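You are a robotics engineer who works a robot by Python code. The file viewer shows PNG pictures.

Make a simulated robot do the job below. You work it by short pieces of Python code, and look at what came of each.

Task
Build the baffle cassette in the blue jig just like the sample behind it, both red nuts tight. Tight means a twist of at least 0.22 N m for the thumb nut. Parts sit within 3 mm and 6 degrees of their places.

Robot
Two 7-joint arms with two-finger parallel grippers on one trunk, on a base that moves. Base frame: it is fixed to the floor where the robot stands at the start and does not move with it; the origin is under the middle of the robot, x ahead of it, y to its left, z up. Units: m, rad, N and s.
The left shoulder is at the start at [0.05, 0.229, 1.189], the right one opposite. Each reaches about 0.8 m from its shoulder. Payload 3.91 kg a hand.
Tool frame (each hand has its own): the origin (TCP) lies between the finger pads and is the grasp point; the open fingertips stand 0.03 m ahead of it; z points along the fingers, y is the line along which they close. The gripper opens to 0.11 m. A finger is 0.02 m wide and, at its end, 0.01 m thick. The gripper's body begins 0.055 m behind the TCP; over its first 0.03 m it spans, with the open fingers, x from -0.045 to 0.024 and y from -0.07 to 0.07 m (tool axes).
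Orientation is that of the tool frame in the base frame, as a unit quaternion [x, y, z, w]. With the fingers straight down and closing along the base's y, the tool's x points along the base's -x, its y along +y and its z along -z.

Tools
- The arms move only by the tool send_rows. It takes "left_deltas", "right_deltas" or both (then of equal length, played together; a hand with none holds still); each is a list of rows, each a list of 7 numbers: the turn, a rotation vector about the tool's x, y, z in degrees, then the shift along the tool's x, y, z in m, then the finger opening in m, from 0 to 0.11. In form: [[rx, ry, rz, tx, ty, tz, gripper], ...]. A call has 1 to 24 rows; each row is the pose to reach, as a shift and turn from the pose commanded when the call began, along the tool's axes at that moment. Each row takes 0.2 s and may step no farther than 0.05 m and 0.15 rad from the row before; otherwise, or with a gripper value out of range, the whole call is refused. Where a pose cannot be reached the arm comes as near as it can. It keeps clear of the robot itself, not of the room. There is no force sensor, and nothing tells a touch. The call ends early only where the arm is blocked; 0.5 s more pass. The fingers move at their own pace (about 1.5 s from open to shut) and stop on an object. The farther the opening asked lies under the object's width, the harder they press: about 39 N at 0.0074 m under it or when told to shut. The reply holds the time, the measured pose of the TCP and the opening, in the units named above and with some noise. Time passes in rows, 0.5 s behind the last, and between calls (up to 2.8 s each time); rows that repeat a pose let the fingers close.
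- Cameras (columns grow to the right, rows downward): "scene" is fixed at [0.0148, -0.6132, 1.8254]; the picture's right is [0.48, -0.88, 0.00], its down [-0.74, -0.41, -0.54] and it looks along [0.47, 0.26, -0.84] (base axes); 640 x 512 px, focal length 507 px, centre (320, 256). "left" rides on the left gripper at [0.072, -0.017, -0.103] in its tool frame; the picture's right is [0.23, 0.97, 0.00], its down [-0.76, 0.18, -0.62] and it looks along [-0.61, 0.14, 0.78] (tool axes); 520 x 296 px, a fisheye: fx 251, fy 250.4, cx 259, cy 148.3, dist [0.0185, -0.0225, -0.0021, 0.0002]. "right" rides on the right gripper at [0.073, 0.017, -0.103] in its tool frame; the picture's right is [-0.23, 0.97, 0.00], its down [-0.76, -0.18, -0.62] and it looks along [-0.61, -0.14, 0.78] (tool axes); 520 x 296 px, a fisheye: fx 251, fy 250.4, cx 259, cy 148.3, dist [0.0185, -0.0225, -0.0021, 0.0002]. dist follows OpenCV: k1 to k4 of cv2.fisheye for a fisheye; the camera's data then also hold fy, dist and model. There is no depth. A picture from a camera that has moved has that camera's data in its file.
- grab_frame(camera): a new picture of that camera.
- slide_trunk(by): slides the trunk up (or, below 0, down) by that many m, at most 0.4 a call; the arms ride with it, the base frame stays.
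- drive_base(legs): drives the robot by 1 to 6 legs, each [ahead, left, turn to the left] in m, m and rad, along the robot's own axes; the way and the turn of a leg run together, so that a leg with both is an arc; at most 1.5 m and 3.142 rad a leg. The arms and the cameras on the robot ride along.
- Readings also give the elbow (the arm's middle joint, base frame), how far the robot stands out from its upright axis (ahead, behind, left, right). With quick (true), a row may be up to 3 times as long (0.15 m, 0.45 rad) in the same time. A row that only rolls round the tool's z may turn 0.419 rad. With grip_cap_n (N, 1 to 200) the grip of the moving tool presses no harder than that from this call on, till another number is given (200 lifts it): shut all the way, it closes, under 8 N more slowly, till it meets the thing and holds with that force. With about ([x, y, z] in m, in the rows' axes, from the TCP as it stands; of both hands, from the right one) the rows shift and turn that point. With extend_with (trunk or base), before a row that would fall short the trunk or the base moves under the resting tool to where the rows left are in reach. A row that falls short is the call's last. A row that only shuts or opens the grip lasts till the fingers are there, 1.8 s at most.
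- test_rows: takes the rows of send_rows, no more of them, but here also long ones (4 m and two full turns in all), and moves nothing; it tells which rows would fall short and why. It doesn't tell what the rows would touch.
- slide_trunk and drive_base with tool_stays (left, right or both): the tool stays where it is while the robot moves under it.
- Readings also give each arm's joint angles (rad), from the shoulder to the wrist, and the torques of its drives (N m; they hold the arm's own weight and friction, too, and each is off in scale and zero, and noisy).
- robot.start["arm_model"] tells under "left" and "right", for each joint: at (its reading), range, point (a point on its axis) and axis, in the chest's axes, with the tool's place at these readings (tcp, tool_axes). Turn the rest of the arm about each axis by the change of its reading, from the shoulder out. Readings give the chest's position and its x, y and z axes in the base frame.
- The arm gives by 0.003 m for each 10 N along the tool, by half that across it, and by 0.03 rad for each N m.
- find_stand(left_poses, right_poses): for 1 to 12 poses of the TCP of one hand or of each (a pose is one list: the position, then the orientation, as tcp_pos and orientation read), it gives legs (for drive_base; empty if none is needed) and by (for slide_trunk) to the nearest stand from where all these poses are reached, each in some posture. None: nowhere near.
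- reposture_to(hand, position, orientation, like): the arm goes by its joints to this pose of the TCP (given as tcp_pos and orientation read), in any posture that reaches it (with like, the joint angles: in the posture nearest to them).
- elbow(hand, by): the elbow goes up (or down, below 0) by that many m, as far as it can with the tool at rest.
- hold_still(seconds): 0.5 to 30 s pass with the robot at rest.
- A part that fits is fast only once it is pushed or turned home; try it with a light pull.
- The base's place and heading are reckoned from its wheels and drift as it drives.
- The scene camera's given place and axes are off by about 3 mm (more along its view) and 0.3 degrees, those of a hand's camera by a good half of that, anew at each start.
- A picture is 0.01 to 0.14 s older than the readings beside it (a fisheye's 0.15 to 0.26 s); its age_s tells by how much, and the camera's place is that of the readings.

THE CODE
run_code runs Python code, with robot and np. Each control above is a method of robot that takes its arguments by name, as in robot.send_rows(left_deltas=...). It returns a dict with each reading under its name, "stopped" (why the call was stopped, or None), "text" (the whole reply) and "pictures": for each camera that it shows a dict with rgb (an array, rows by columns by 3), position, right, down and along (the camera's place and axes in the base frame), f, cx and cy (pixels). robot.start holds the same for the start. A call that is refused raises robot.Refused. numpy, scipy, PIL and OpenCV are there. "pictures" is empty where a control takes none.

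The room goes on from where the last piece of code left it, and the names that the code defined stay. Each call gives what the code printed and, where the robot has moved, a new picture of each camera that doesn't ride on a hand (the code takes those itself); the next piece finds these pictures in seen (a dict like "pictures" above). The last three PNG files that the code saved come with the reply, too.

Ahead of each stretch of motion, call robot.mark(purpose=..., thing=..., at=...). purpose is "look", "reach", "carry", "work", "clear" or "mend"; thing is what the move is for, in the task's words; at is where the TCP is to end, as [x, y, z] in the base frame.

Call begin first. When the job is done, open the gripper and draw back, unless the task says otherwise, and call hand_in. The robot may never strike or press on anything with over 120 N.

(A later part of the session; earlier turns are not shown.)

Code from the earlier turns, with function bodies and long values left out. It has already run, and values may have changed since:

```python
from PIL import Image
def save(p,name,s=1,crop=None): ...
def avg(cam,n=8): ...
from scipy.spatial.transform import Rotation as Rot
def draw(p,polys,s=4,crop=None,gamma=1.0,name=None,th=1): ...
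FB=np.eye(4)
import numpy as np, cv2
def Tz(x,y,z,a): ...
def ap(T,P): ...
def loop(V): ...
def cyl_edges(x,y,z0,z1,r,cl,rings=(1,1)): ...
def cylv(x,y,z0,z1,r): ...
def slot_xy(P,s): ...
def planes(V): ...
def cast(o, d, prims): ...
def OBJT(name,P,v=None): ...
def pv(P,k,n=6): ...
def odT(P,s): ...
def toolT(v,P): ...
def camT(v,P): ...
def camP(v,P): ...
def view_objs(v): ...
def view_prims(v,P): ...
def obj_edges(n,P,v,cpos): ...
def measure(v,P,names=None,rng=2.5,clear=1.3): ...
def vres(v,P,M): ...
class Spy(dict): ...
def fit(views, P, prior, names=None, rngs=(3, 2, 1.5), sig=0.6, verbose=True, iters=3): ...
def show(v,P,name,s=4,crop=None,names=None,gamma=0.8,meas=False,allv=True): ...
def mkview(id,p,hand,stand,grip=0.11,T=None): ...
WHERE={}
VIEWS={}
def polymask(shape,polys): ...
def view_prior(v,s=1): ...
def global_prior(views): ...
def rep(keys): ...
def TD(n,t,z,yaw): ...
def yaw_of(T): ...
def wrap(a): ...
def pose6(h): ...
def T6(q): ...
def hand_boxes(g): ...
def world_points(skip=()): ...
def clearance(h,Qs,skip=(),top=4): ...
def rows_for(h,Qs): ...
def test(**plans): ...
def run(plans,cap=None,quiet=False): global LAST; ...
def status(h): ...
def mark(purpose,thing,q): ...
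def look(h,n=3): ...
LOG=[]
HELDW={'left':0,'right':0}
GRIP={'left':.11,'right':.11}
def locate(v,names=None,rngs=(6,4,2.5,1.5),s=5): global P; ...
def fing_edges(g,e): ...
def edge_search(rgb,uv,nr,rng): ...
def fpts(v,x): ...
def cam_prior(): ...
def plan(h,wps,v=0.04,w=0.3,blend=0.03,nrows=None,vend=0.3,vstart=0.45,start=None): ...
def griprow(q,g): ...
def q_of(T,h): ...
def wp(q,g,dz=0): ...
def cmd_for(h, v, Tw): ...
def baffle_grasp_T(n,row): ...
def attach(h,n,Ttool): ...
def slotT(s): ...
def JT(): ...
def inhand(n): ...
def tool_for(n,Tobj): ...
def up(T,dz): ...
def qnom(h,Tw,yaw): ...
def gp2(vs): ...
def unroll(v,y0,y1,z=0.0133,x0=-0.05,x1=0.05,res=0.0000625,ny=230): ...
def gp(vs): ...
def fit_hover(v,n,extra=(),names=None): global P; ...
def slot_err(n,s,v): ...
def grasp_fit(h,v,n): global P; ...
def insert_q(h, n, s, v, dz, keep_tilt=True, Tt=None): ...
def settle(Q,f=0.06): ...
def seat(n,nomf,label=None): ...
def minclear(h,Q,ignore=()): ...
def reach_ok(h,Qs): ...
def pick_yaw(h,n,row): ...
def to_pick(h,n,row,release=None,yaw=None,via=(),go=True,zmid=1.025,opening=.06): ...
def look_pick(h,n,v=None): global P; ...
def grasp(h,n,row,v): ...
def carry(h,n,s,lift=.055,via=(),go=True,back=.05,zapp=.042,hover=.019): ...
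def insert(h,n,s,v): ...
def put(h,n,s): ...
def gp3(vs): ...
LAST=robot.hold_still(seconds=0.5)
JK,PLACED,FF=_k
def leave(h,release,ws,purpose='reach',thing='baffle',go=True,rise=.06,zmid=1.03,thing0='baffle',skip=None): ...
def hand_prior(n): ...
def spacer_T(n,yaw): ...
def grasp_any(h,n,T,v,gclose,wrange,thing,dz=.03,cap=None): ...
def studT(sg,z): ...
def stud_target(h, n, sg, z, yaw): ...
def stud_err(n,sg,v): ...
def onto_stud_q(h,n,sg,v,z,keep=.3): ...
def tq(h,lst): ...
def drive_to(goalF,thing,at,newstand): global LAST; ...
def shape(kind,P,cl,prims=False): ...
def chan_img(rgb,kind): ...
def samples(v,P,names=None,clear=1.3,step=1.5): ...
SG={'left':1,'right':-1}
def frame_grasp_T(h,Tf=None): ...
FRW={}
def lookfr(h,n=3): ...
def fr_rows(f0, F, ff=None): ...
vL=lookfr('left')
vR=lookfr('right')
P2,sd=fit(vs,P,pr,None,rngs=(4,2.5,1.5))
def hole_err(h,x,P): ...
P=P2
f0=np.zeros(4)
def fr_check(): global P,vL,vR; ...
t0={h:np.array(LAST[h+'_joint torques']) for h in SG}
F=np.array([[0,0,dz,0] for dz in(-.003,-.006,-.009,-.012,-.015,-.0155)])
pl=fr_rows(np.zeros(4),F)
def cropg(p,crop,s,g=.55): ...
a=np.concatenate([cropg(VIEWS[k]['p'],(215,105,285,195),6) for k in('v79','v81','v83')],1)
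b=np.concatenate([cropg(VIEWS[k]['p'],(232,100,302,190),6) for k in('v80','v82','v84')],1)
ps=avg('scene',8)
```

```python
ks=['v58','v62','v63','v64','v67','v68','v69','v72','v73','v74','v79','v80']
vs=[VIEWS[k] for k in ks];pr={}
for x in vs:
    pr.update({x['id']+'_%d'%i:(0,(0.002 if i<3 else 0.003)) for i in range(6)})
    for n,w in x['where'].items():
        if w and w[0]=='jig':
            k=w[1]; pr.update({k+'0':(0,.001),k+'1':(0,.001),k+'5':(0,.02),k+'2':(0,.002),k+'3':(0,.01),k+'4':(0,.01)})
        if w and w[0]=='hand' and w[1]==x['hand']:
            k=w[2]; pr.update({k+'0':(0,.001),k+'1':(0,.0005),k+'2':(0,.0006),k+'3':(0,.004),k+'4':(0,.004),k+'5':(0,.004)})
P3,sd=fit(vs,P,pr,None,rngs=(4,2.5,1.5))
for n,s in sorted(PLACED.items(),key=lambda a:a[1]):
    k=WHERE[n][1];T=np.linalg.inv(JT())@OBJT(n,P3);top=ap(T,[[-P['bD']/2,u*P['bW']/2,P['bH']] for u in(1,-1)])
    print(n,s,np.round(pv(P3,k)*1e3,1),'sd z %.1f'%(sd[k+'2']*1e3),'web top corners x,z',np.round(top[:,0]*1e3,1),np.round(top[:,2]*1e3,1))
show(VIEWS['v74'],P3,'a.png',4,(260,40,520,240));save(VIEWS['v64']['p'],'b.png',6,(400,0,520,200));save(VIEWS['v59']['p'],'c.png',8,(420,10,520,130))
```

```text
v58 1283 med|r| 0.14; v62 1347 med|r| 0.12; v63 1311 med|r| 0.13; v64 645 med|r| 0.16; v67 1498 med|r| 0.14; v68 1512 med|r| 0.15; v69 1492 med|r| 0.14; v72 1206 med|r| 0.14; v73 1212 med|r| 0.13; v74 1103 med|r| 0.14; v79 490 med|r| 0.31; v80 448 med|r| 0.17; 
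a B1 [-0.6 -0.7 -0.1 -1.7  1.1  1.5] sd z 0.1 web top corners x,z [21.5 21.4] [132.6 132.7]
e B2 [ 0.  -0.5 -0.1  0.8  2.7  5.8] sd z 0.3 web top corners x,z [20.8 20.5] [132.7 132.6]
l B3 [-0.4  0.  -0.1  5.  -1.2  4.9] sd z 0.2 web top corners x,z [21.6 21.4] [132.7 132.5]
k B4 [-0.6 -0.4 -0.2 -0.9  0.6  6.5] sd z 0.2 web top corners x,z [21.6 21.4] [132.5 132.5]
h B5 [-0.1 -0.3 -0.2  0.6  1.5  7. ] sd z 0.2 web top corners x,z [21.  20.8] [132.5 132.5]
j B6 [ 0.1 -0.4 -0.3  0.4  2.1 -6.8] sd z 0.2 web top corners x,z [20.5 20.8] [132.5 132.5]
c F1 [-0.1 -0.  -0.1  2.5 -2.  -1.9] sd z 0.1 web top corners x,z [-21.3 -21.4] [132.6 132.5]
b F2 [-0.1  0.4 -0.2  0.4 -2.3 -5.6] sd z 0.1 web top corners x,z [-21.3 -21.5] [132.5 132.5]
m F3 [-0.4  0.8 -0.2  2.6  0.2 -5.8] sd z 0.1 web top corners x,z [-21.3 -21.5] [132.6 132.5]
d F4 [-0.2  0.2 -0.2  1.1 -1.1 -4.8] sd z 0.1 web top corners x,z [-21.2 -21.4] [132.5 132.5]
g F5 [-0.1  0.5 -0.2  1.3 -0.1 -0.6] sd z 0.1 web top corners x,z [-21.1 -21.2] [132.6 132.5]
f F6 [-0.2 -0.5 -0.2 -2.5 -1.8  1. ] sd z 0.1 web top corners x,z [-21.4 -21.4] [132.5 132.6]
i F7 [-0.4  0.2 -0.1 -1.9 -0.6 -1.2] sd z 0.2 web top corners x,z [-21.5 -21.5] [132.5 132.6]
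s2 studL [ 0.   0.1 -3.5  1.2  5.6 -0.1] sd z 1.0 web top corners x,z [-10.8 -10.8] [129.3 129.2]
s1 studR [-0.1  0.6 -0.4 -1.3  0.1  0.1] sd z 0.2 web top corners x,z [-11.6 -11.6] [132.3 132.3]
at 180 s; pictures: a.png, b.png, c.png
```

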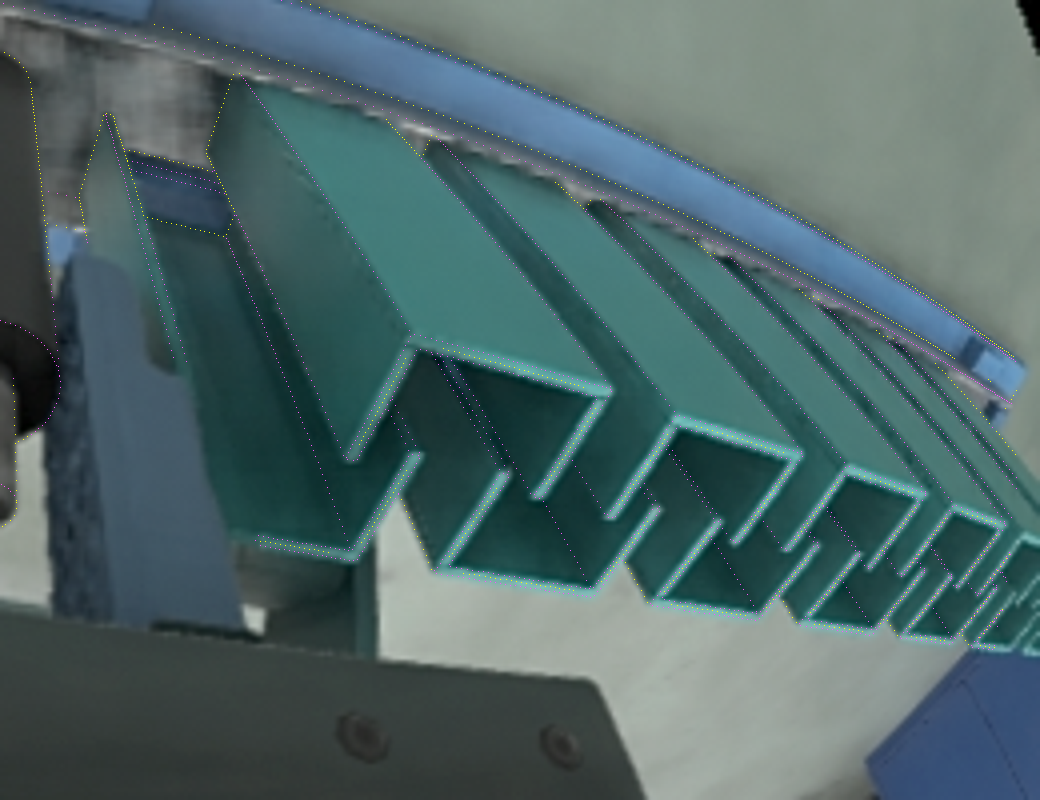

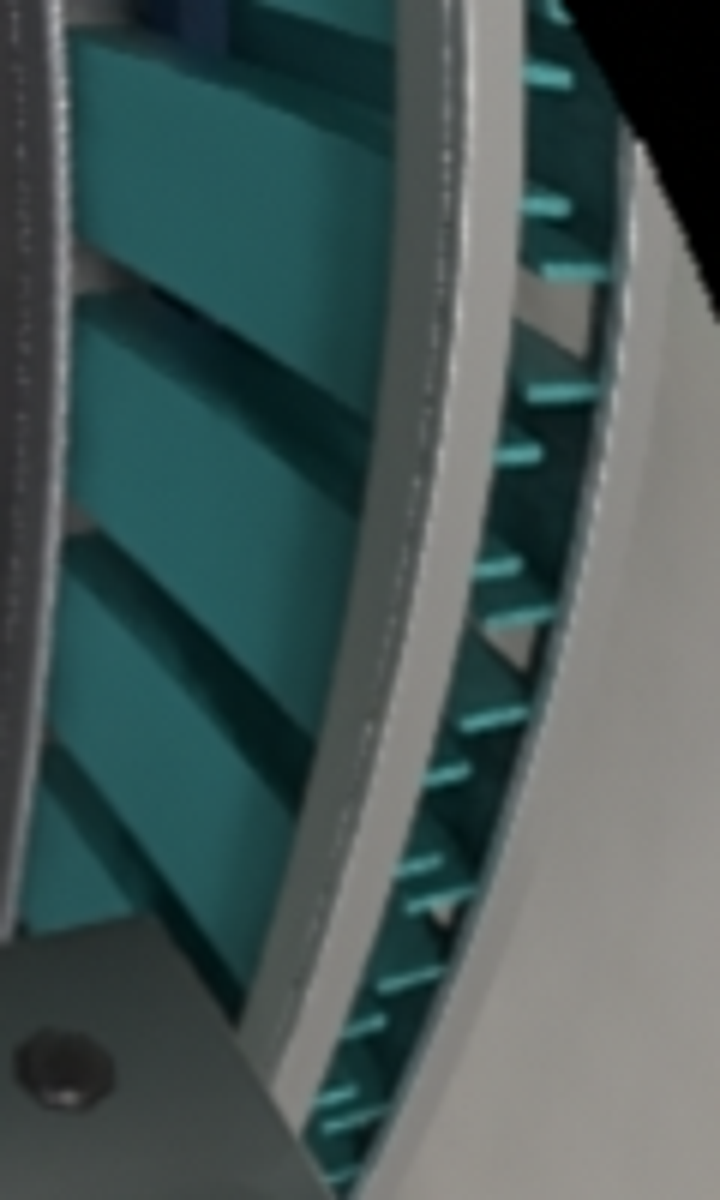

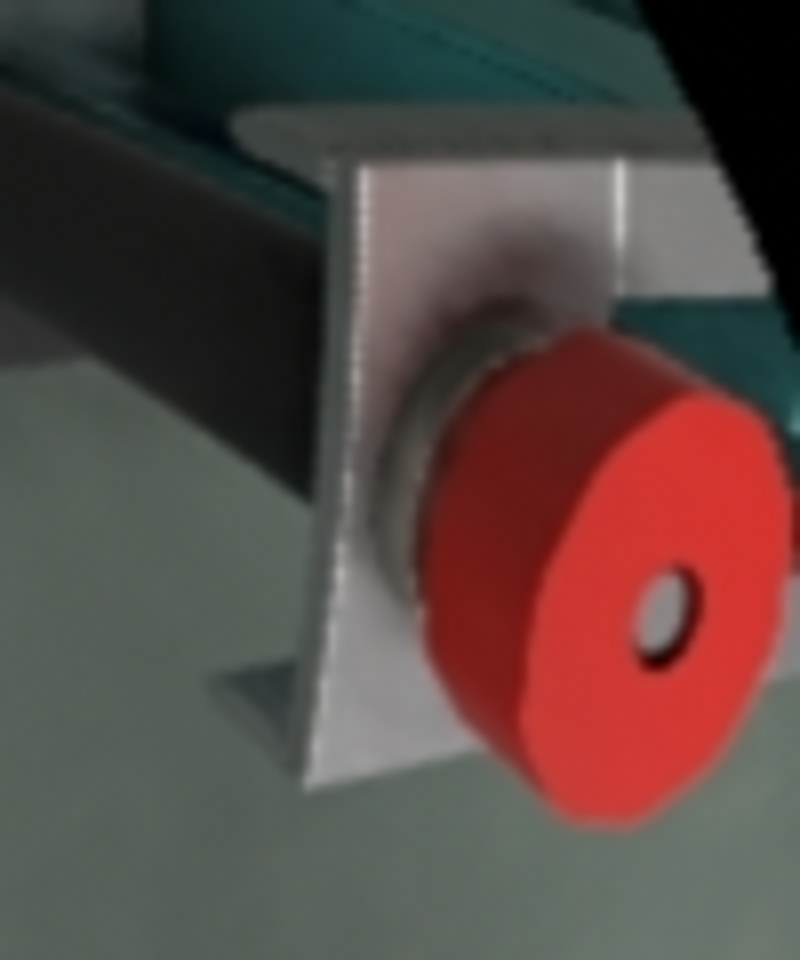

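```python
AM=robot.start['arm_model'];print(AM['left'] if len(str(AM['left']))<1500 else str(AM['left'])[:1500]);print([k for k in LAST]);print(type(LOG[-1]),len(LOG))
```

```text
{'at': [1.94133, 0.1686, -1.48615, 1.72561, -1.18578, 1.65335, -1.5523], 'range': [[-1.15192, 2.96706], [-0.40143, 2.56563], [-2.56563, 2.56563], [0.03491, 2.51327], [-2.86234, 2.86234], [-2.00713, 2.00713], [-3.00197, 3.00197]], 'point': [[0.05, 0.1646, 0.0], [0.05, 0.229, 0.0], [0.1355, 0.2446, 0.0332], [0.3374, 0.2614, 0.1134], [0.3542, 0.166, 0.1289], [0.3505, -0.0373, 0.1457], [0.3505, -0.0373, 0.0907]], 'axis': [[0.0, -1.0, 0.0], [-0.3621, 0.0, 0.9321], [-0.9189, -0.1678, -0.357], [0.374, -0.0833, -0.9237], [0.018, 0.9964, -0.0826], [0.9998, -0.0181, -0.0001], [0.0001, 0.0, 1.0]], 'slides': [False, False, False, False, False, False, False], 'tcp': [0.3505, -0.0373, -0.0443], 'tool_axes': [[-1.0, -0.0005, 0.0001], [-0.0005, 1.0, 0.0], [-0.0001, 0.0, -1.0]]}
['stopped', 'text', 'time', 'left_tcp_pos', 'left_orientation', 'left_gripper_width', 'left_joint angles', 'left_joint torques', 'left_elbow', 'right_tcp_pos', 'right_orientation', 'right_gripper_width', 'right_joint angles', 'right_joint torques', 'right_elbow', "left joints allow a turn about the tool's z of", "right joints allow a turn about the tool's z of", 'trunk travel left (down, up)', 'robot x, y, heading', 'stands out', 'chest position', 'chest axes', 'pictures']
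<class 'dict'> 85
at 180 s; pictures: none, as the robot has not moved
```

```python
def jac(h,r):
    m=AM[h];dq=np.array(r[h+'_joint angles'])-m['at'];T=np.eye(4);pts=[];axs=[]
    for p,a,d in zip(np.array(m['point']),np.array(m['axis']),dq):
        pts.append(ap(T,p));axs.append(T[:3,:3]@a);R=Rot.from_rotvec(a/np.linalg.norm(a)*d).as_matrix();D=np.eye(4);D[:3,:3]=R;D[:3,3]=p-R@p;T=T@D
    tcp=ap(T,np.array(m['tcp']));Rc=FB[:3,:3]@np.array(r['chest axes']).T
    return np.array([np.r_[Rc@np.cross(a,tcp-p),Rc@a] for p,a in zip(pts,axs)]).T
def wrench(h,r,r0):
    Jm=jac(h,r);dt=np.array(r[h+'_joint torques'])-np.array(r0[h+'_joint torques']);w=1/np.array([.7,.7,.5,.5,.15,.15,.08])
    return -np.linalg.lstsq(Jm.T*w[:,None],dt*w,rcond=None)[0]
print(LOG[-1].keys())
for h in SG:
    for i in(-2,-3): print(h,i,np.round(wrench(h,LOG[-1],LOG[i]),2))
    print(h,'-2 vs -3',np.round(wrench(h,LOG[-2],LOG[-3]),2))
    print(np.round(jac(h,LOG[-1]),2))
print(LAST['text'])
```

```text
dict_keys(['stopped', 'text', 'time', 'left_tcp_pos', 'left_orientation', 'left_gripper_width', 'left_joint angles', 'left_joint torques', 'left_elbow', 'right_tcp_pos', 'right_orientation', 'right_gripper_width', 'right_joint angles', 'right_joint torques', 'right_elbow', "left joints allow a turn about the tool's z of", "right joints allow a turn about the tool's z of", 'trunk travel left (down, up)', 'robot x, y, heading', 'stands out', 'chest position', 'chest axes', 'pictures'])
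left -2 [ 1.66  6.33 11.65 -0.61  0.29 -0.11]
left -3 [ 1.74 -0.26 10.77  0.36  0.41 -0.04]
left -2 vs -3 [ 0.06 -6.63 -0.75  0.97  0.11  0.06]
[[ 0.21  0.18  0.05 -0.32 -0.18  0.07 -0.  ]
 [-0.    0.17 -0.22  0.1   0.06  0.18  0.  ]
 [ 0.21  0.03  0.24 -0.01  0.    0.    0.  ]
 [-0.   -0.15 -0.92  0.08  0.34  0.94  0.  ]
 [-1.    0.   -0.38  0.18  0.92 -0.35 -0.01]
 [-0.    0.99 -0.14 -0.98  0.2  -0.01  1.  ]]
right -2 [ 4.24  1.21  4.91 -0.15  0.96 -0.  ]
right -3 [ 7.74  3.48  3.93 -0.03  1.5  -0.1 ]
right -2 vs -3 [ 3.5   2.45 -0.7   0.09  0.55 -0.1 ]
[[ 0.21 -0.09  0.21 -0.22 -0.15 -0.12 -0.  ]
 [-0.   -0.25 -0.01  0.22  0.12 -0.15  0.  ]
 [ 0.21  0.02  0.21  0.02  0.   -0.    0.  ]
 [-0.   -0.2  -0.05  0.09  0.63 -0.77  0.  ]
 [-1.    0.   -1.    0.01  0.77  0.64  0.01]
 [-0.   -0.98  0.01  1.   -0.06  0.   -1.  ]]
time: 180.3
left_tcp_pos: [0.5852, -0.2193, 0.9769]
left_orientation: [-0.589, 0.808, 0.003, 0.005]
left_gripper_width: 0.0517
left_joint angles: [1.724, 0.389, -1.766, 2.327, -1.555, 1.388, 0.351]
left_joint torques: [10.26, -0.55, 4.92, 0.04, -0.24, -0.83, -0.62]
left_elbow: [0.7517, 0.0226, 1.224]
right_tcp_pos: [0.4754, -0.5706, 0.9747]
right_orientation: [0.808, 0.589, 0.004, -0.002]
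right_gripper_width: 0.0517
right_joint angles: [1.365, 1.62, -1.457, 2.501, -1.634, 1.501, -0.686]
right_joint torques: [3.51, 0.84, 4.21, 1.2, -0.34, -0.31, -0.04]
right_elbow: [0.2134, -0.7179, 1.1821]
left joints allow a turn about the tool's z of: [3.316, -2.618]
right joints allow a turn about the tool's z of: [3.665, -2.269]
trunk travel left (down, up): [-0.405, 0.098]
robot x, y, heading: [0.3283, -0.1871, -0.313]
stands out: [0.401, 0.295, 0.392, 0.602]
chest position: [0.325, -0.1863, 1.183]
chest axes: [[0.9516, -0.3075, 0.0002], [0.3075, 0.9516, 0.0001], [-0.0002, 0.0, 1.0]]
at 180 s; pictures: none, as the robot has not moved
```

```python
ps=avg('scene',16)
for i in range(6):P['FR_%d'%i]=0.
WHERE['fr']=('jig','FR_',lambda P:Tz(0,0,P['cZ']+P['spH']+P['fT']-P['fH'],0))
P['FR_0']=.0006;P['FR_1']=.0006;P['FR_2']=.0028;P['FR_3']=.0077
vS=mkview('S9',ps,None,0)
show(vS,P,'a.png',10,(325,225,435,335),gamma=.55);draw(ps,[],10,(325,225,435,335),.5,'b.png');show(vS,P,'c.png',12,(270,180,350,250),gamma=.5)
```

```text
at 180 s; pictures: a.png, b.png, c.png
```

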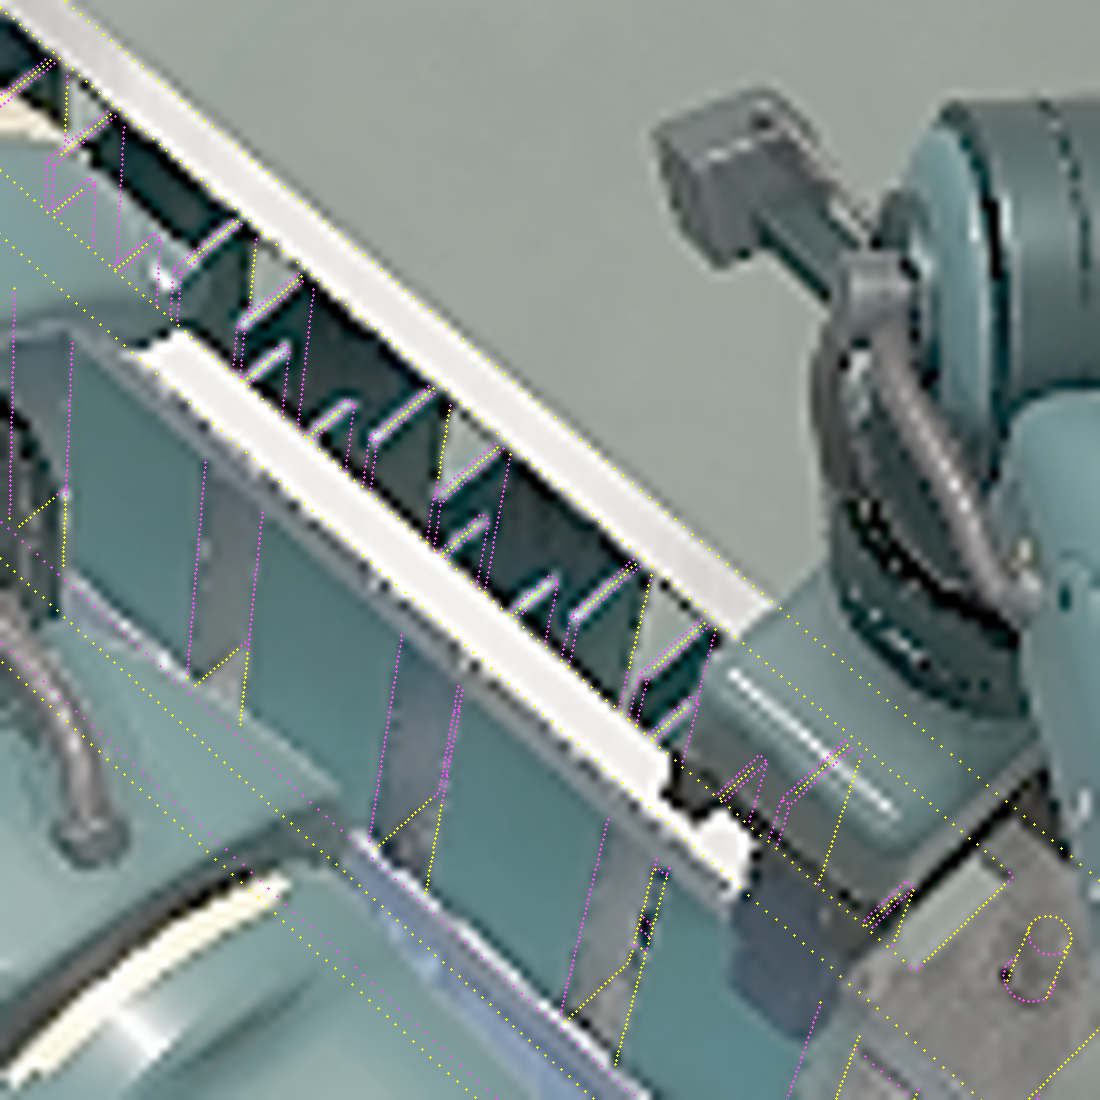

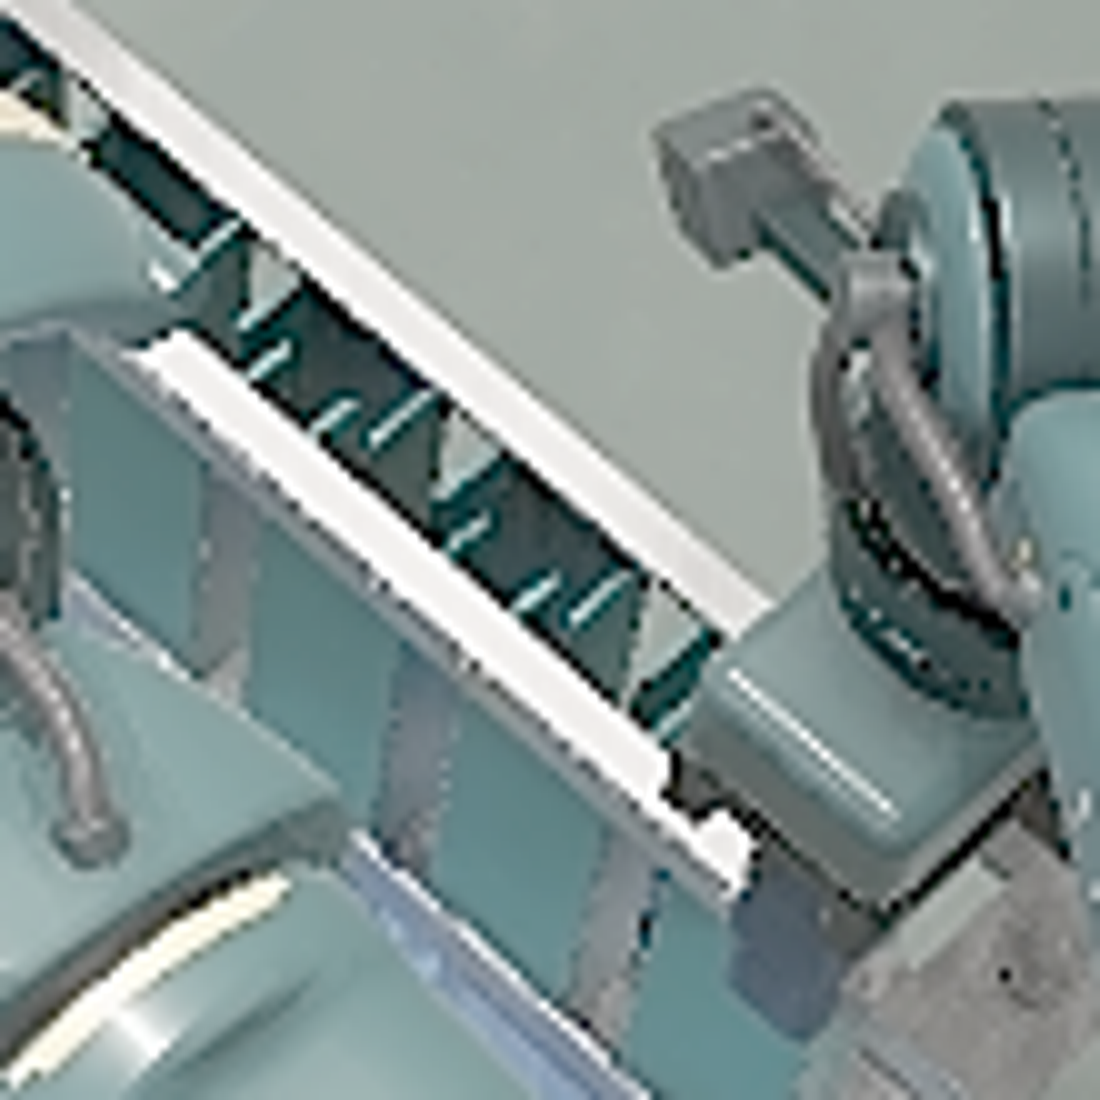

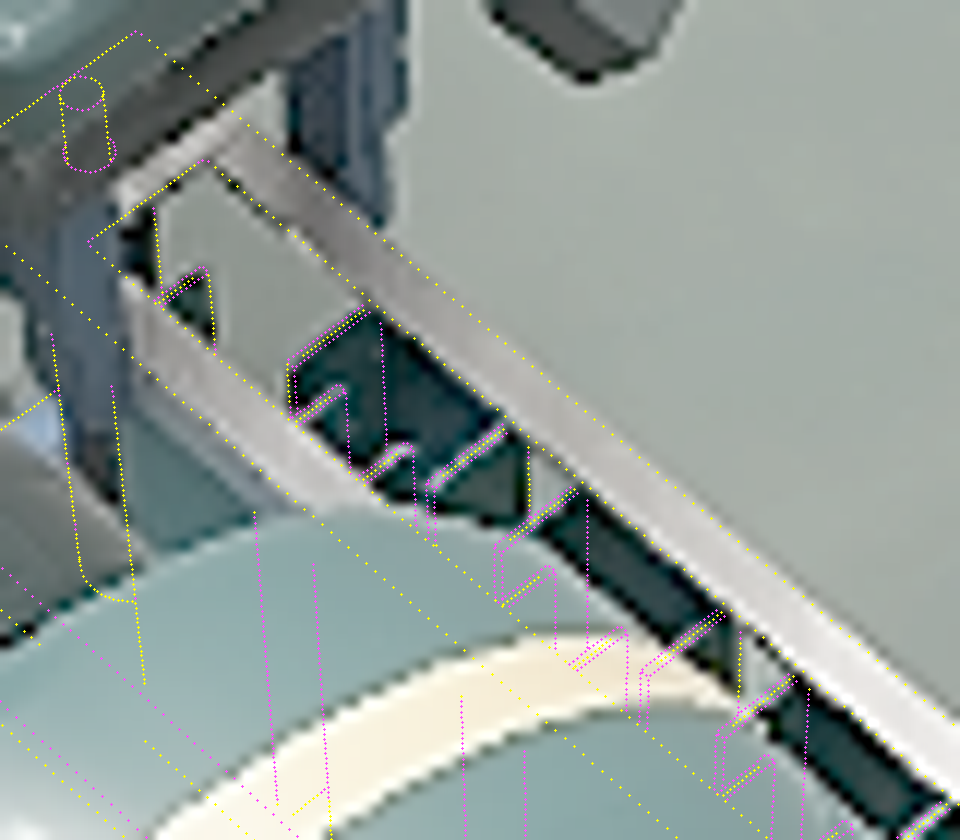

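```python
def both(dl,dr,fr=(.5,1)):
    return {h:np.array([np.r_[pose6(h)+np.r_[np.array(d)*f,0,0,0],GRIP[h]] for f in fr]) for h,d in(('left',dl),('right',dr))}
pl=both((-.0005,-.0006,.0062),(0,-.0004,.0055),(.6,.97,1))
mark('mend','top frame',pl['left'][-1]);run(pl)
for h in SG: print(h,np.round(wrench(h,LOG[-1],LOG[-3]),2))
fr_check()
a=np.concatenate([cropg(vL['p'],(215,105,285,195),8),cropg(vR['p'],(232,100,302,190),8)],1);Image.fromarray(a).save('b.png')
```

```text
left t=181.2 cmd [ 0.6224 -0.031   0.9781  1.563   0.0006 -0.0023] err mm [ 2.6 -0.6 -0.1] mrad(F) [ 3.  4. 10.] grip 0.0517 q [1.726, 0.393, -1.759, 2.33, -1.552, 1.382, 0.354] tau [14.01, -0.12, 6.83, -0.09, -0.09, -0.47, -0.76] elb [0.709 0.251 1.225] chest z 1.1827
right t=181.2 cmd [ 0.6258 -0.3984  0.9784 -1.5716 -0.0025 -0.0017] err mm [0.6 0.1 2.5] mrad(F) [-1.  4.  0.] grip 0.0519 q [1.374, 1.618, -1.442, 2.503, -1.62, 1.525, -0.686] tau [5.24, 0.13, 4.85, 0.72, 0.14, -0.67, 0.0] elb [ 0.423 -0.618  1.182] chest z 1.1827
left [ 0.44  4.8  -0.2  -0.73  0.06  0.03]
right [ 0.03 -0.43 -0.17 -0.42  0.01  0.03]
v85 405 med|r| 0.21; v86 409 med|r| 0.19; 
left hole - stud tip mm [  0.09   0.27 -22.99] other [ -2.6   0.5 -21.8] roll mrad -3.4 view [-2.1 -0.3  3.9 -2.6  0.8  4.4] in hand [-0.2 -0.   0.   3.2  2.5  2.4] true-cmd [ 2.  -0.8 -4. ]
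right hole - stud tip mm [ -0.26  -0.73 -18.88] other [ -0.7  -1.  -19.3] roll mrad 1.4 view [ 2.  -0.1  0.9  0.4  0.7 -2.1] in hand [-0.2 -0.   0.3 -1.  -1.4  0. ] true-cmd [-0.5  1.   0.9]
at 181 s; pictures: scene, a.png, b.png
```

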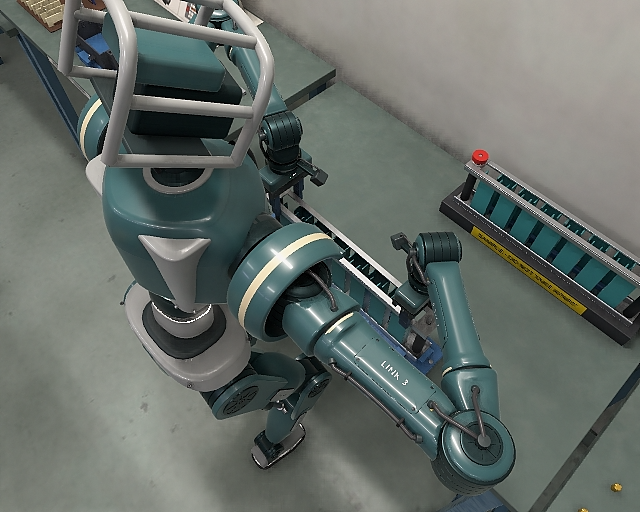

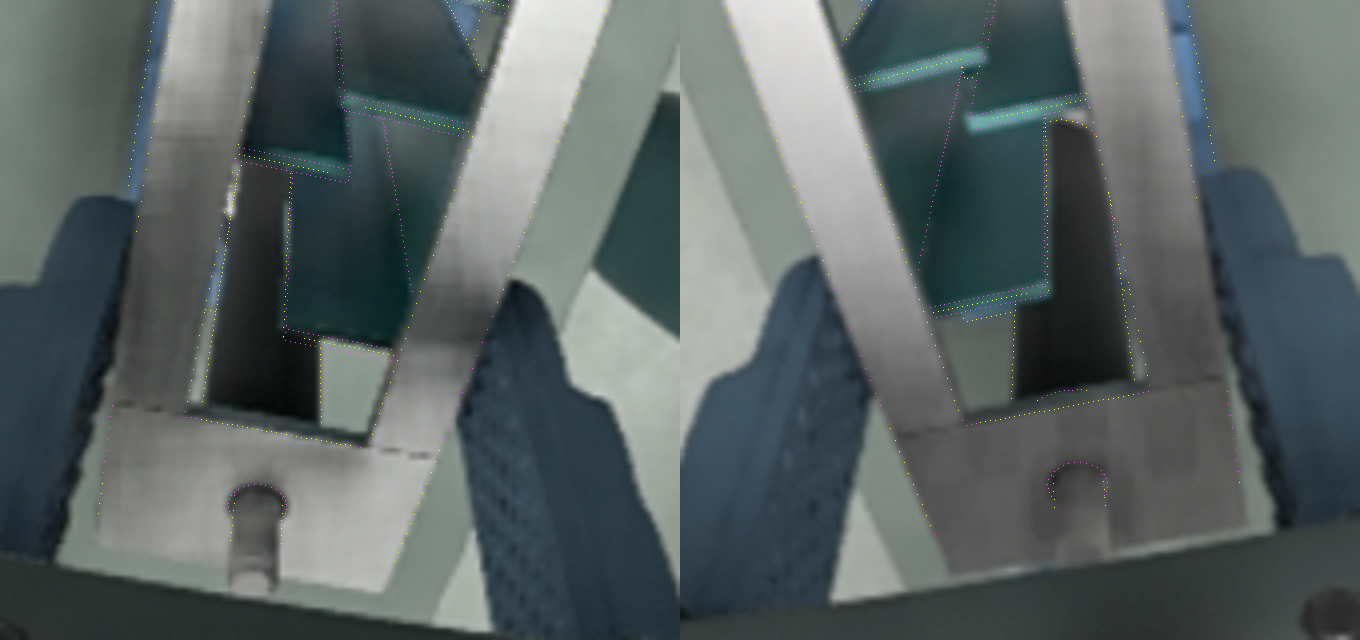

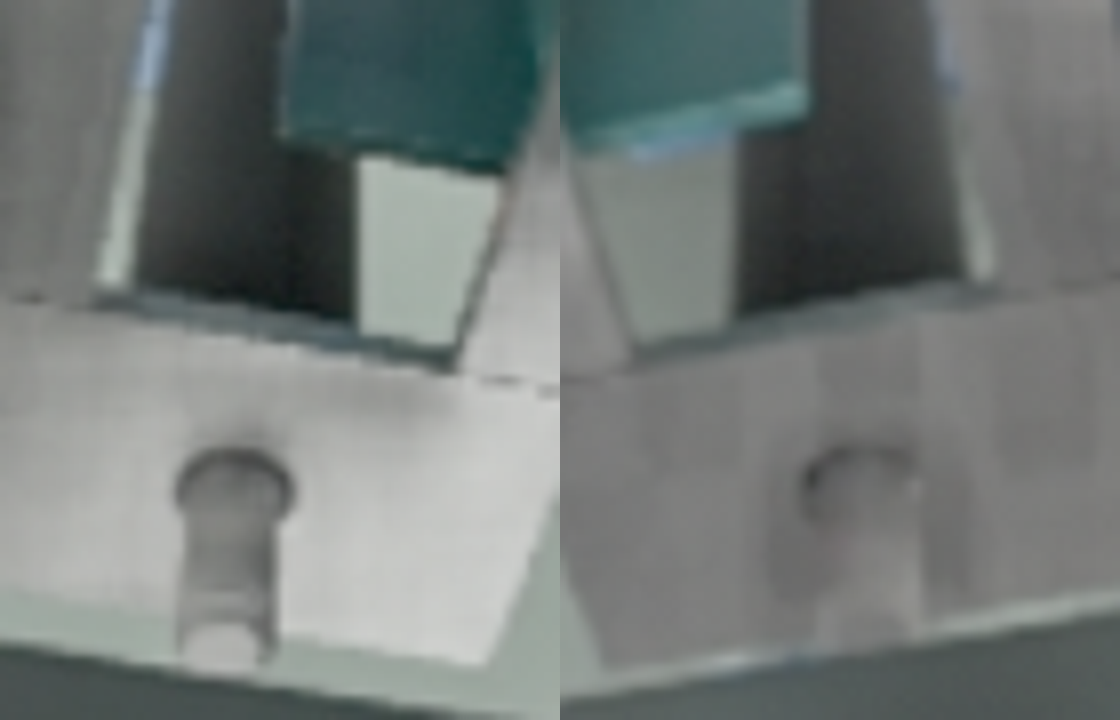

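```python
r0=LAST
pl=both((0,0,-.0062),(.0004,.0001,-.0058),(.35,.7,.97,1))
mark('carry','top frame',pl['left'][-1]);run(pl)
for h in SG: print(h,np.round(wrench(h,LAST,r0),2))
fr_check()
a=np.concatenate([cropg(vL['p'],(215,105,285,195),8),cropg(vR['p'],(232,100,302,190),8)],1);Image.fromarray(a).save('b.png')
```

```text
left t=182.2 cmd [ 0.6224 -0.031   0.9719  1.563   0.0006 -0.0023] err mm [2.6 0.3 0.5] mrad(F) [ 2.  3. 12.] grip 0.0517 q [1.714, 0.393, -1.772, 2.33, -1.573, 1.377, 0.356] tau [12.29, 0.08, 6.24, -0.11, -0.25, -0.68, -0.83] elb [0.71  0.251 1.219] chest z 1.1828
right t=182.2 cmd [ 0.6262 -0.3983  0.9726 -1.5716 -0.0025 -0.0017] err mm [ 0.1 -0.2  1.6] mrad(F) [-1.  4.  0.] grip 0.0519 q [1.361, 1.614, -1.452, 2.501, -1.641, 1.511, -0.682] tau [4.87, -0.03, 4.93, 1.36, 0.2, -0.89, 0.1] elb [ 0.422 -0.617  1.181] chest z 1.1828
left [-0.45 -0.61  4.72  0.39 -0.04  0.07]
right [ 1.74 -1.71  0.6   0.12  0.43  0.1 ]
v87 400 med|r| 0.23; v88 417 med|r| 0.16; 
left hole - stud tip mm [  0.46   0.04 -24.79] other [ -1.    0.3 -22.9] roll mrad -6.5 view [-0.9 -0.8  0.3 -1.9  0.7  2.3] in hand [-0.3  0.   0.1  4.6  3.4  2. ] true-cmd [ 2.4 -1.1  0.5]
right hole - stud tip mm [  1.    -0.72 -23.85] other [ -0.5  -1.  -24.2] roll mrad -0.1 view [ 2.4  1.   0.2 -0.7  1.7 -3.9] in hand [-0.3 -0.   0.3 -1.1 -1.6 -0.3] true-cmd [0.3 0.9 1.8]
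at 182 s; pictures: scene, a.png, b.png
```

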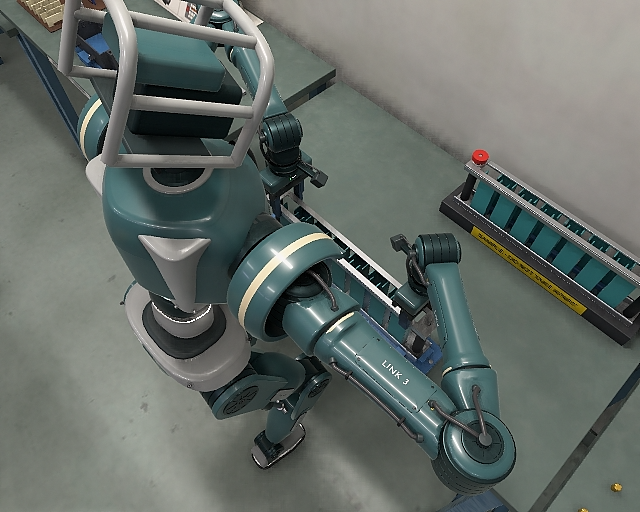

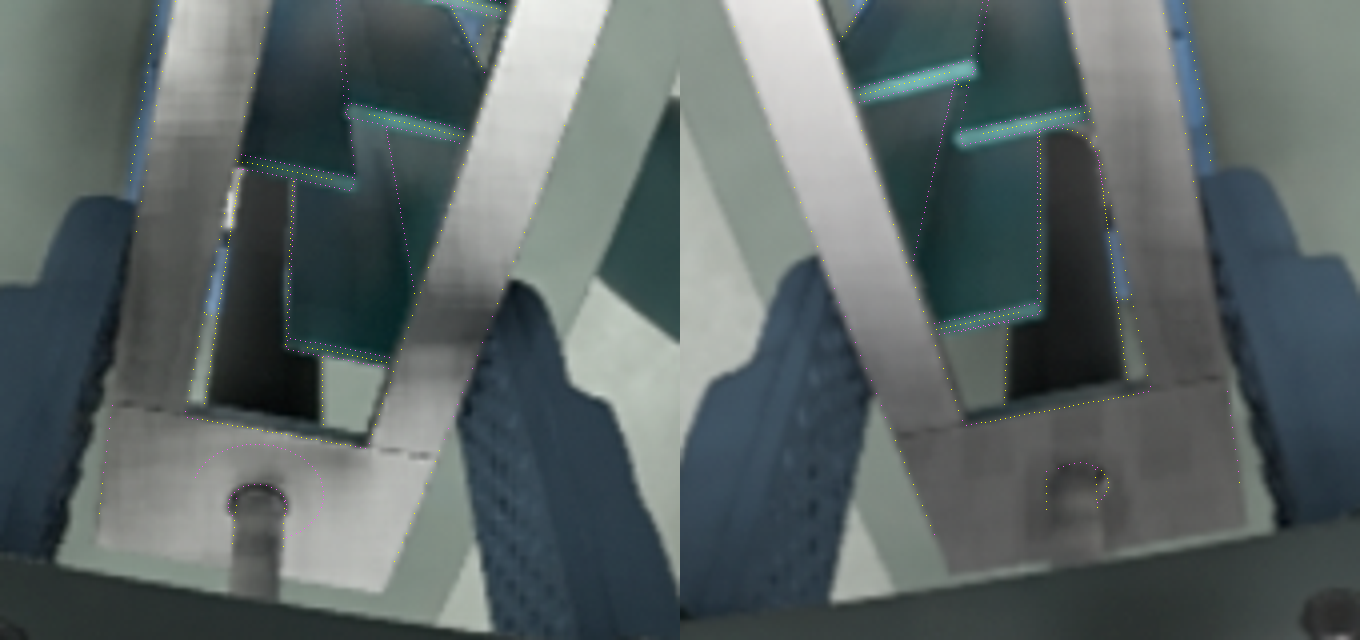

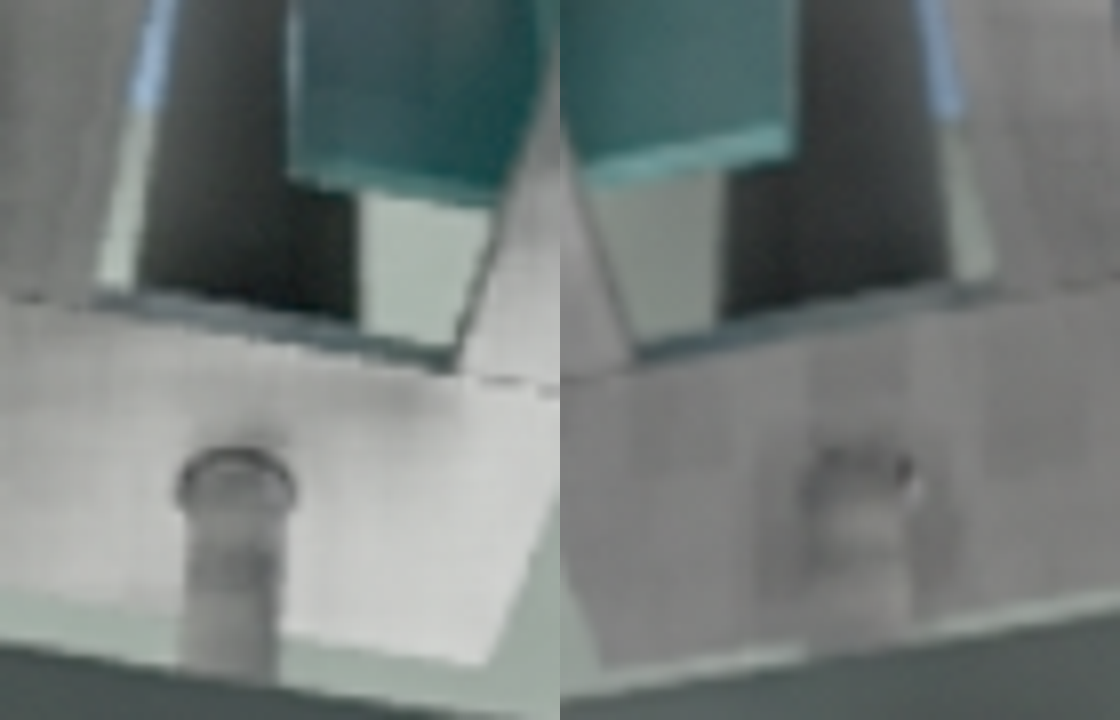

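```python
def T_(h,qs,g=.05,n=330):
    Qt=np.array([np.r_[q,0,0,g] for q in qs]);print(h,robot.test_rows(**{h+'_deltas':rows_for(h,Qt)})['text'][:n],'\n')
y=-np.pi/2
T_('right',[(.626,-.40,1.03,y),(.587,-.615,.95,y),(.587,-.615,.862,y),(.587,-.671,.862,y),(.6,-.55,1.03,y),(.626,-.43,1.02,y),(.625,0,1.02,y),(.625,0,.985,y),(.8,.157,.95,y),(.8,.157,.852,y)],n=900)
y=np.pi/2
T_('left',[(.625,-.03,1.03,y),(.66,.15,1.0,y),(.6,.24,.90,y),(.587,.24,.895,y),(.587,.24,.852,y)],n=900)
T_('left',[(.625,-.03,1.03,y),(.8,.157,.9,y),(.8,.157,.852,y)],n=900)
T_('right',[(.626,-.40,1.03,-y),(.625,0,1.03,-y),(.587,.24,.95,-y),(.587,.24,.852,-y)],n=900)
for h,t,y0 in(('left',0,np.pi/2),('right',-.4295,-np.pi/2)):
    for sg in(1,-1):
        T_(h,[(.6255,t,.995,y0+sg*k*.4) for k in range(0,10)],n=700)
```

```text
right right hand would fall short: row 7, 8, 9, 10 (row 7: joint 4 at its end (1 is at the shoulder); short by 0.382 m and 0.0 rad; no clear posture reaches the last pose from here; it does with the base 0.071 m ahead and 0.071 to the left; it does with the tool turned by [0.506, -0.157, 0.0] rad about the base axes; with extend_with the robot looks for a place from which the rows are in reach) 

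left left hand would fall short: row 3, 4 (row 3: joint 4 at its end (1 is at the shoulder); short by 0.087 m and 0.0 rad; another posture of the arm reaches the last pose; with extend_with the robot looks for a place from which the rows are in reach) 

left every row is in reach 

right right hand would fall short: row 2, 3, 4 (row 2: joint 4 at its end (1 is at the shoulder); short by 0.379 m and 0.0 rad; no clear posture reaches the last pose from here; it does with the base -0.141 m ahead and 0.141 to the left; with extend_with the robot looks for a place from which the rows are in reach) 

left every row is in reach 

left every row is in reach 

right right hand would fall short: row 7, 8, 9 (row 7: joint 7 at its end (1 is at the shoulder); short by 0.003 m and 0.209 rad; another posture of the arm reaches the last pose; with extend_with the robot looks for a place from which the rows are in reach) 

right right hand would fall short: row 9, 10 (row 9: joint 7 at its end (1 is at the shoulder); short by 0.002 m and 0.89 rad; another posture of the arm reaches the last pose; with extend_with the robot looks for a place from which the rows are in reach)
at 182 s; pictures: scene
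```

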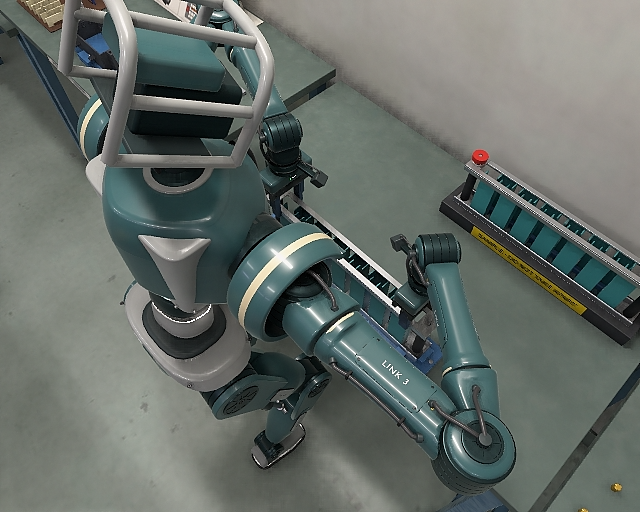

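```python
pre={h:griprow(np.r_[pose6(h),GRIP[h]],.064) for h in SG}
pl={h:settle(plan(h,[wp(pose6(h),.064,.06)],start=pre[h][-1],v=.035)) for h in SG}
for h in SG: HELDW[h]=0;reach_ok(h,pl[h])
for i in range(6):P['FR_%d'%i]=0.
WHERE['fr']=('jig','FR_',lambda P:Tz(0,0,P['cZ']+P['spH']+P['fT']-P['fH'],0));PLACED['fr']='top'
mark('clear','top frame',pl['left'][-1]);run(pre,quiet=True);run(pl)
vL=look('left');vR=look('right')
pr={}
for x in(vL,vR):pr.update(view_prior(x,3))
pr.update({'FR_0':(0,.001),'FR_1':(0,.001),'FR_2':(0,.001),'FR_3':(0,.003),'FR_4':(0,.01),'FR_5':(0,.003)})
P,sd=fit([vL,vR],P,pr,None,rngs=(4,2.5,1.5));print(np.round(pv(P,'FR_')*1e3,2))
for x in(vL,vR):print(np.round(pv(P,x['id']+'_')*1e3,1),np.round((toolT(x,P)[:3,3]-x['cmd'][:3,3])*1e3,1))
a=show(vL,P,None,4,(180,0,350,190));b=show(vR,P,None,4,(170,0,340,190));Image.fromarray(np.concatenate([a,b],1)).save('a.png')
save(vR['p'],'b.png',2)
```

```text
left t=184.1 cmd [ 0.6224 -0.031   1.0319  1.563   0.0006 -0.0023] err mm [ 1.3 -1.1  0.7] mrad(F) [ 2.  3. 10.] grip 0.0639 q [1.831, 0.412, -1.635, 2.323, -1.367, 1.44, 0.321] tau [12.85, 0.87, 5.64, -1.93, -0.03, 0.06, 0.19] elb [0.697 0.256 1.258] chest z 1.183
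right t=184.1 cmd [ 0.6262 -0.3983  1.0326 -1.5716 -0.0025 -0.0017] err mm [0.2 2.3 2.9] mrad(F) [-1.  4.  0.] grip 0.064 q [1.477, 1.602, -1.29, 2.494, -1.421, 1.681, -0.672] tau [3.75, -0.04, 3.79, -0.72, -0.06, -0.03, 0.04] elb [ 0.422 -0.618  1.189] chest z 1.183
v89 502 med|r| 0.20; v90 399 med|r| 0.16; 
[ 0.7  -0.29  0.78 -0.71 -0.77  1.01]
[-1.7 -0.8  3.  -1.8  1.  -2.5] [ 2.1 -1.4 -2.2]
[ 2.3  0.1  2.1 -1.  -0.3 -1.3] [-0.3  2.6  0.4]
at 184 s; pictures: scene, a.png, b.png
```

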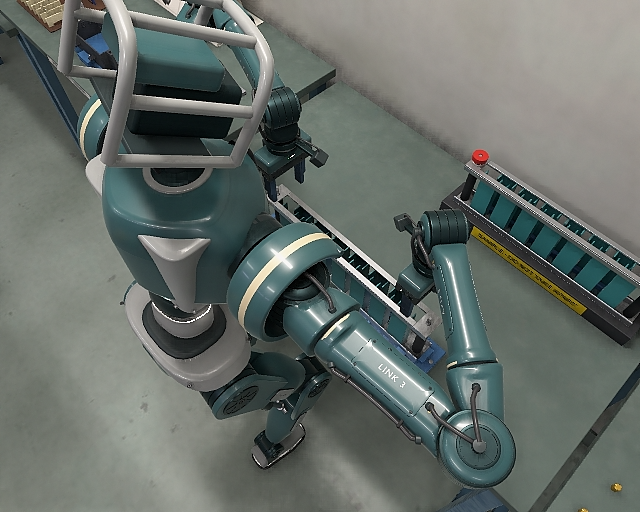

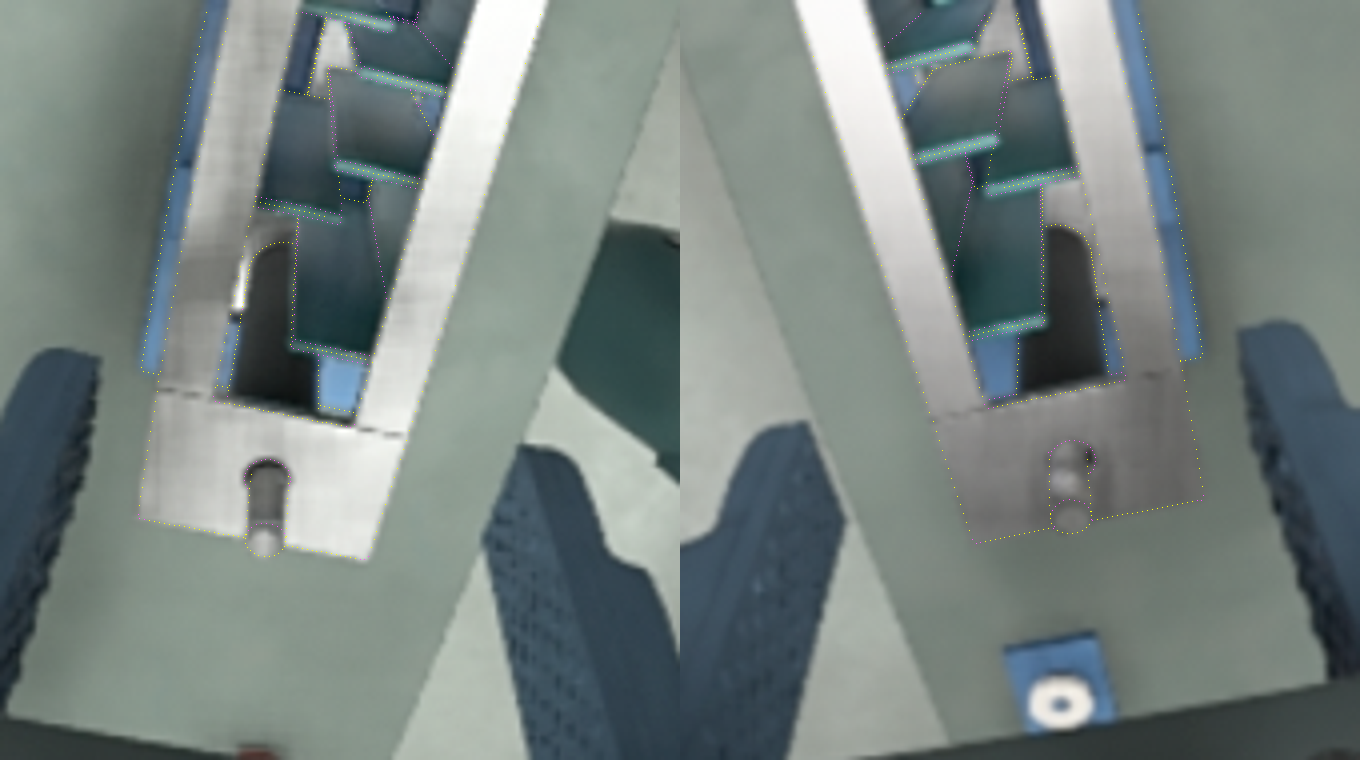

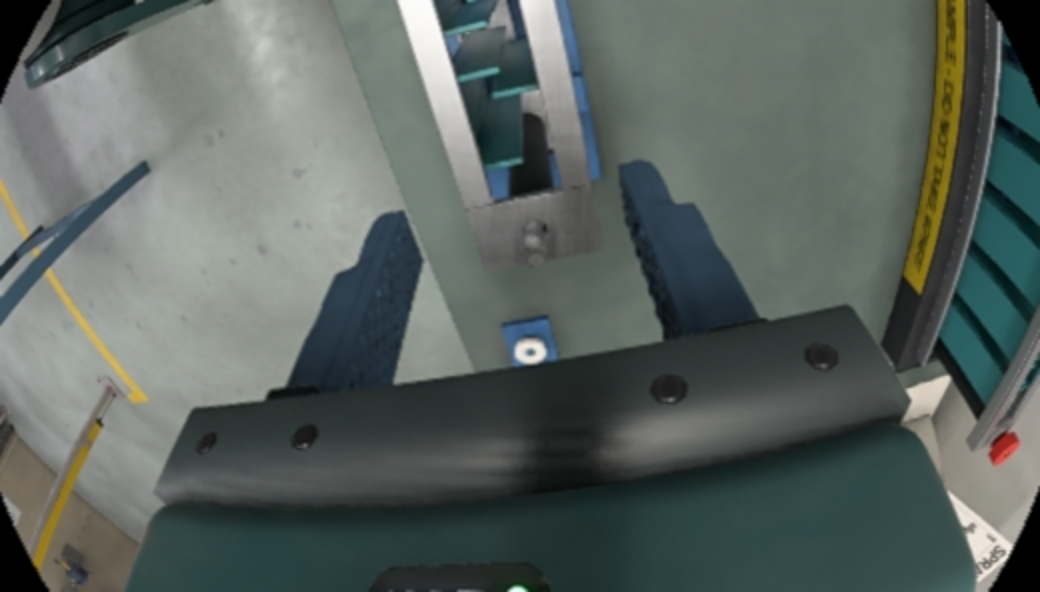

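```python
d=np.array([.3697-.31,-.0778+.17,0,0])
y=np.pi/2
T_('left',[np.array(q)+d for q in [(.70,.1,1.0,y),(.8,.157,.9,y),(.8,.157,.852,y),(.587,.24,.92,y),(.587,.24,.852,y),(.6255,0,1.03,y),(.6255,0,.99,y)]],n=600)
T_('right',[np.array(q)+d for q in [(.6,-.55,1.03,-y),(.587,-.615,.862,-y),(.587,-.671,.862,-y),(.626,-.43,1.02,-y),(.626,-.43,.98,-y),(.626,-.25,1.02,-y)]],n=600)
drive_to([.31,-.17],'washer',[.587,-.615,.91],3)
```

```text
left every row is in reach 

right every row is in reach 

leg [-0.05645347761276565, -0.0919004366120533, 0.0]
time: 185.7
left_tcp_pos: [0.5046, -0.2887, 1.0325]
left_orientation: [-0.591, 0.807, 0.001, 0.001]
left_gripper_width: 0.0639
left_joint angles: [1.831, 0.414, -1.635, 2.325, -1.367, 1.442, 0.321]
left_joint torques: [12.71, 1.61, 5.53, -1.34, -0.04, -0.03, 0.09]
left_elbow: [0.6625, -0.0382, 1.2567]
right_tcp_pos: [0.3941, -0.639, 1.0333]
right_orientation: [0.808, 0.589, -0.002, 0.0]
right_gripper_width: 0.064
right_joint angles: [1.475, 1.602, -1.292, 2.492, -1.422, 1.681, -0.675]
right_joint torques: [3.81, 0.11, 3.99, -0.41, -0.02, 0.07, 0.07]
right_elbow: [0.1364, -0.7859, 1.1861]
trunk travel left (down, up): [-0.404, 0.099]
robot x, y, heading: [0.2473, -0.2575, -0.314]
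stands out: [0.397, 0.295, 0.395, 0.601]
chest position: [0.245, -0.2547, 1.1844]
chest axes: [[0.9516, -0.3073, -0.0005], [0.3073, 0.9516, -0.0007], [0.0006, 0.0005, 1.0]]
left t=185.7 cmd [ 0.5677 -0.1212  1.0319  1.562   0.0006 -0.0023] err mm [1.  0.5 0.6] mrad(F) [ 2.  3. 13.] grip 0.0639 q [1.831, 0.414, -1.635, 2.325, -1.367, 1.442, 0.321] tau [12.71, 1.61, 5.53, -1.34, -0.04, -0.03, 0.09] elb [0.642 0.166 1.257] chest z 1.1844
right t=185.7 cmd [ 0.5711 -0.4884  1.0326 -1.5726 -0.0025 -0.0017] err mm [-0.6  0.5  0.7] mrad(F) [-1.  4.  1.] grip 0.064 q [1.475, 1.602, -1.292, 2.492, -1.422, 1.681, -0.675] tau [3.81, 0.11, 3.99, -0.41, -0.02, 0.07, 0.07] elb [ 0.37  -0.707  1.186] chest z 1.1844
at 186 s; pictures: scene
```

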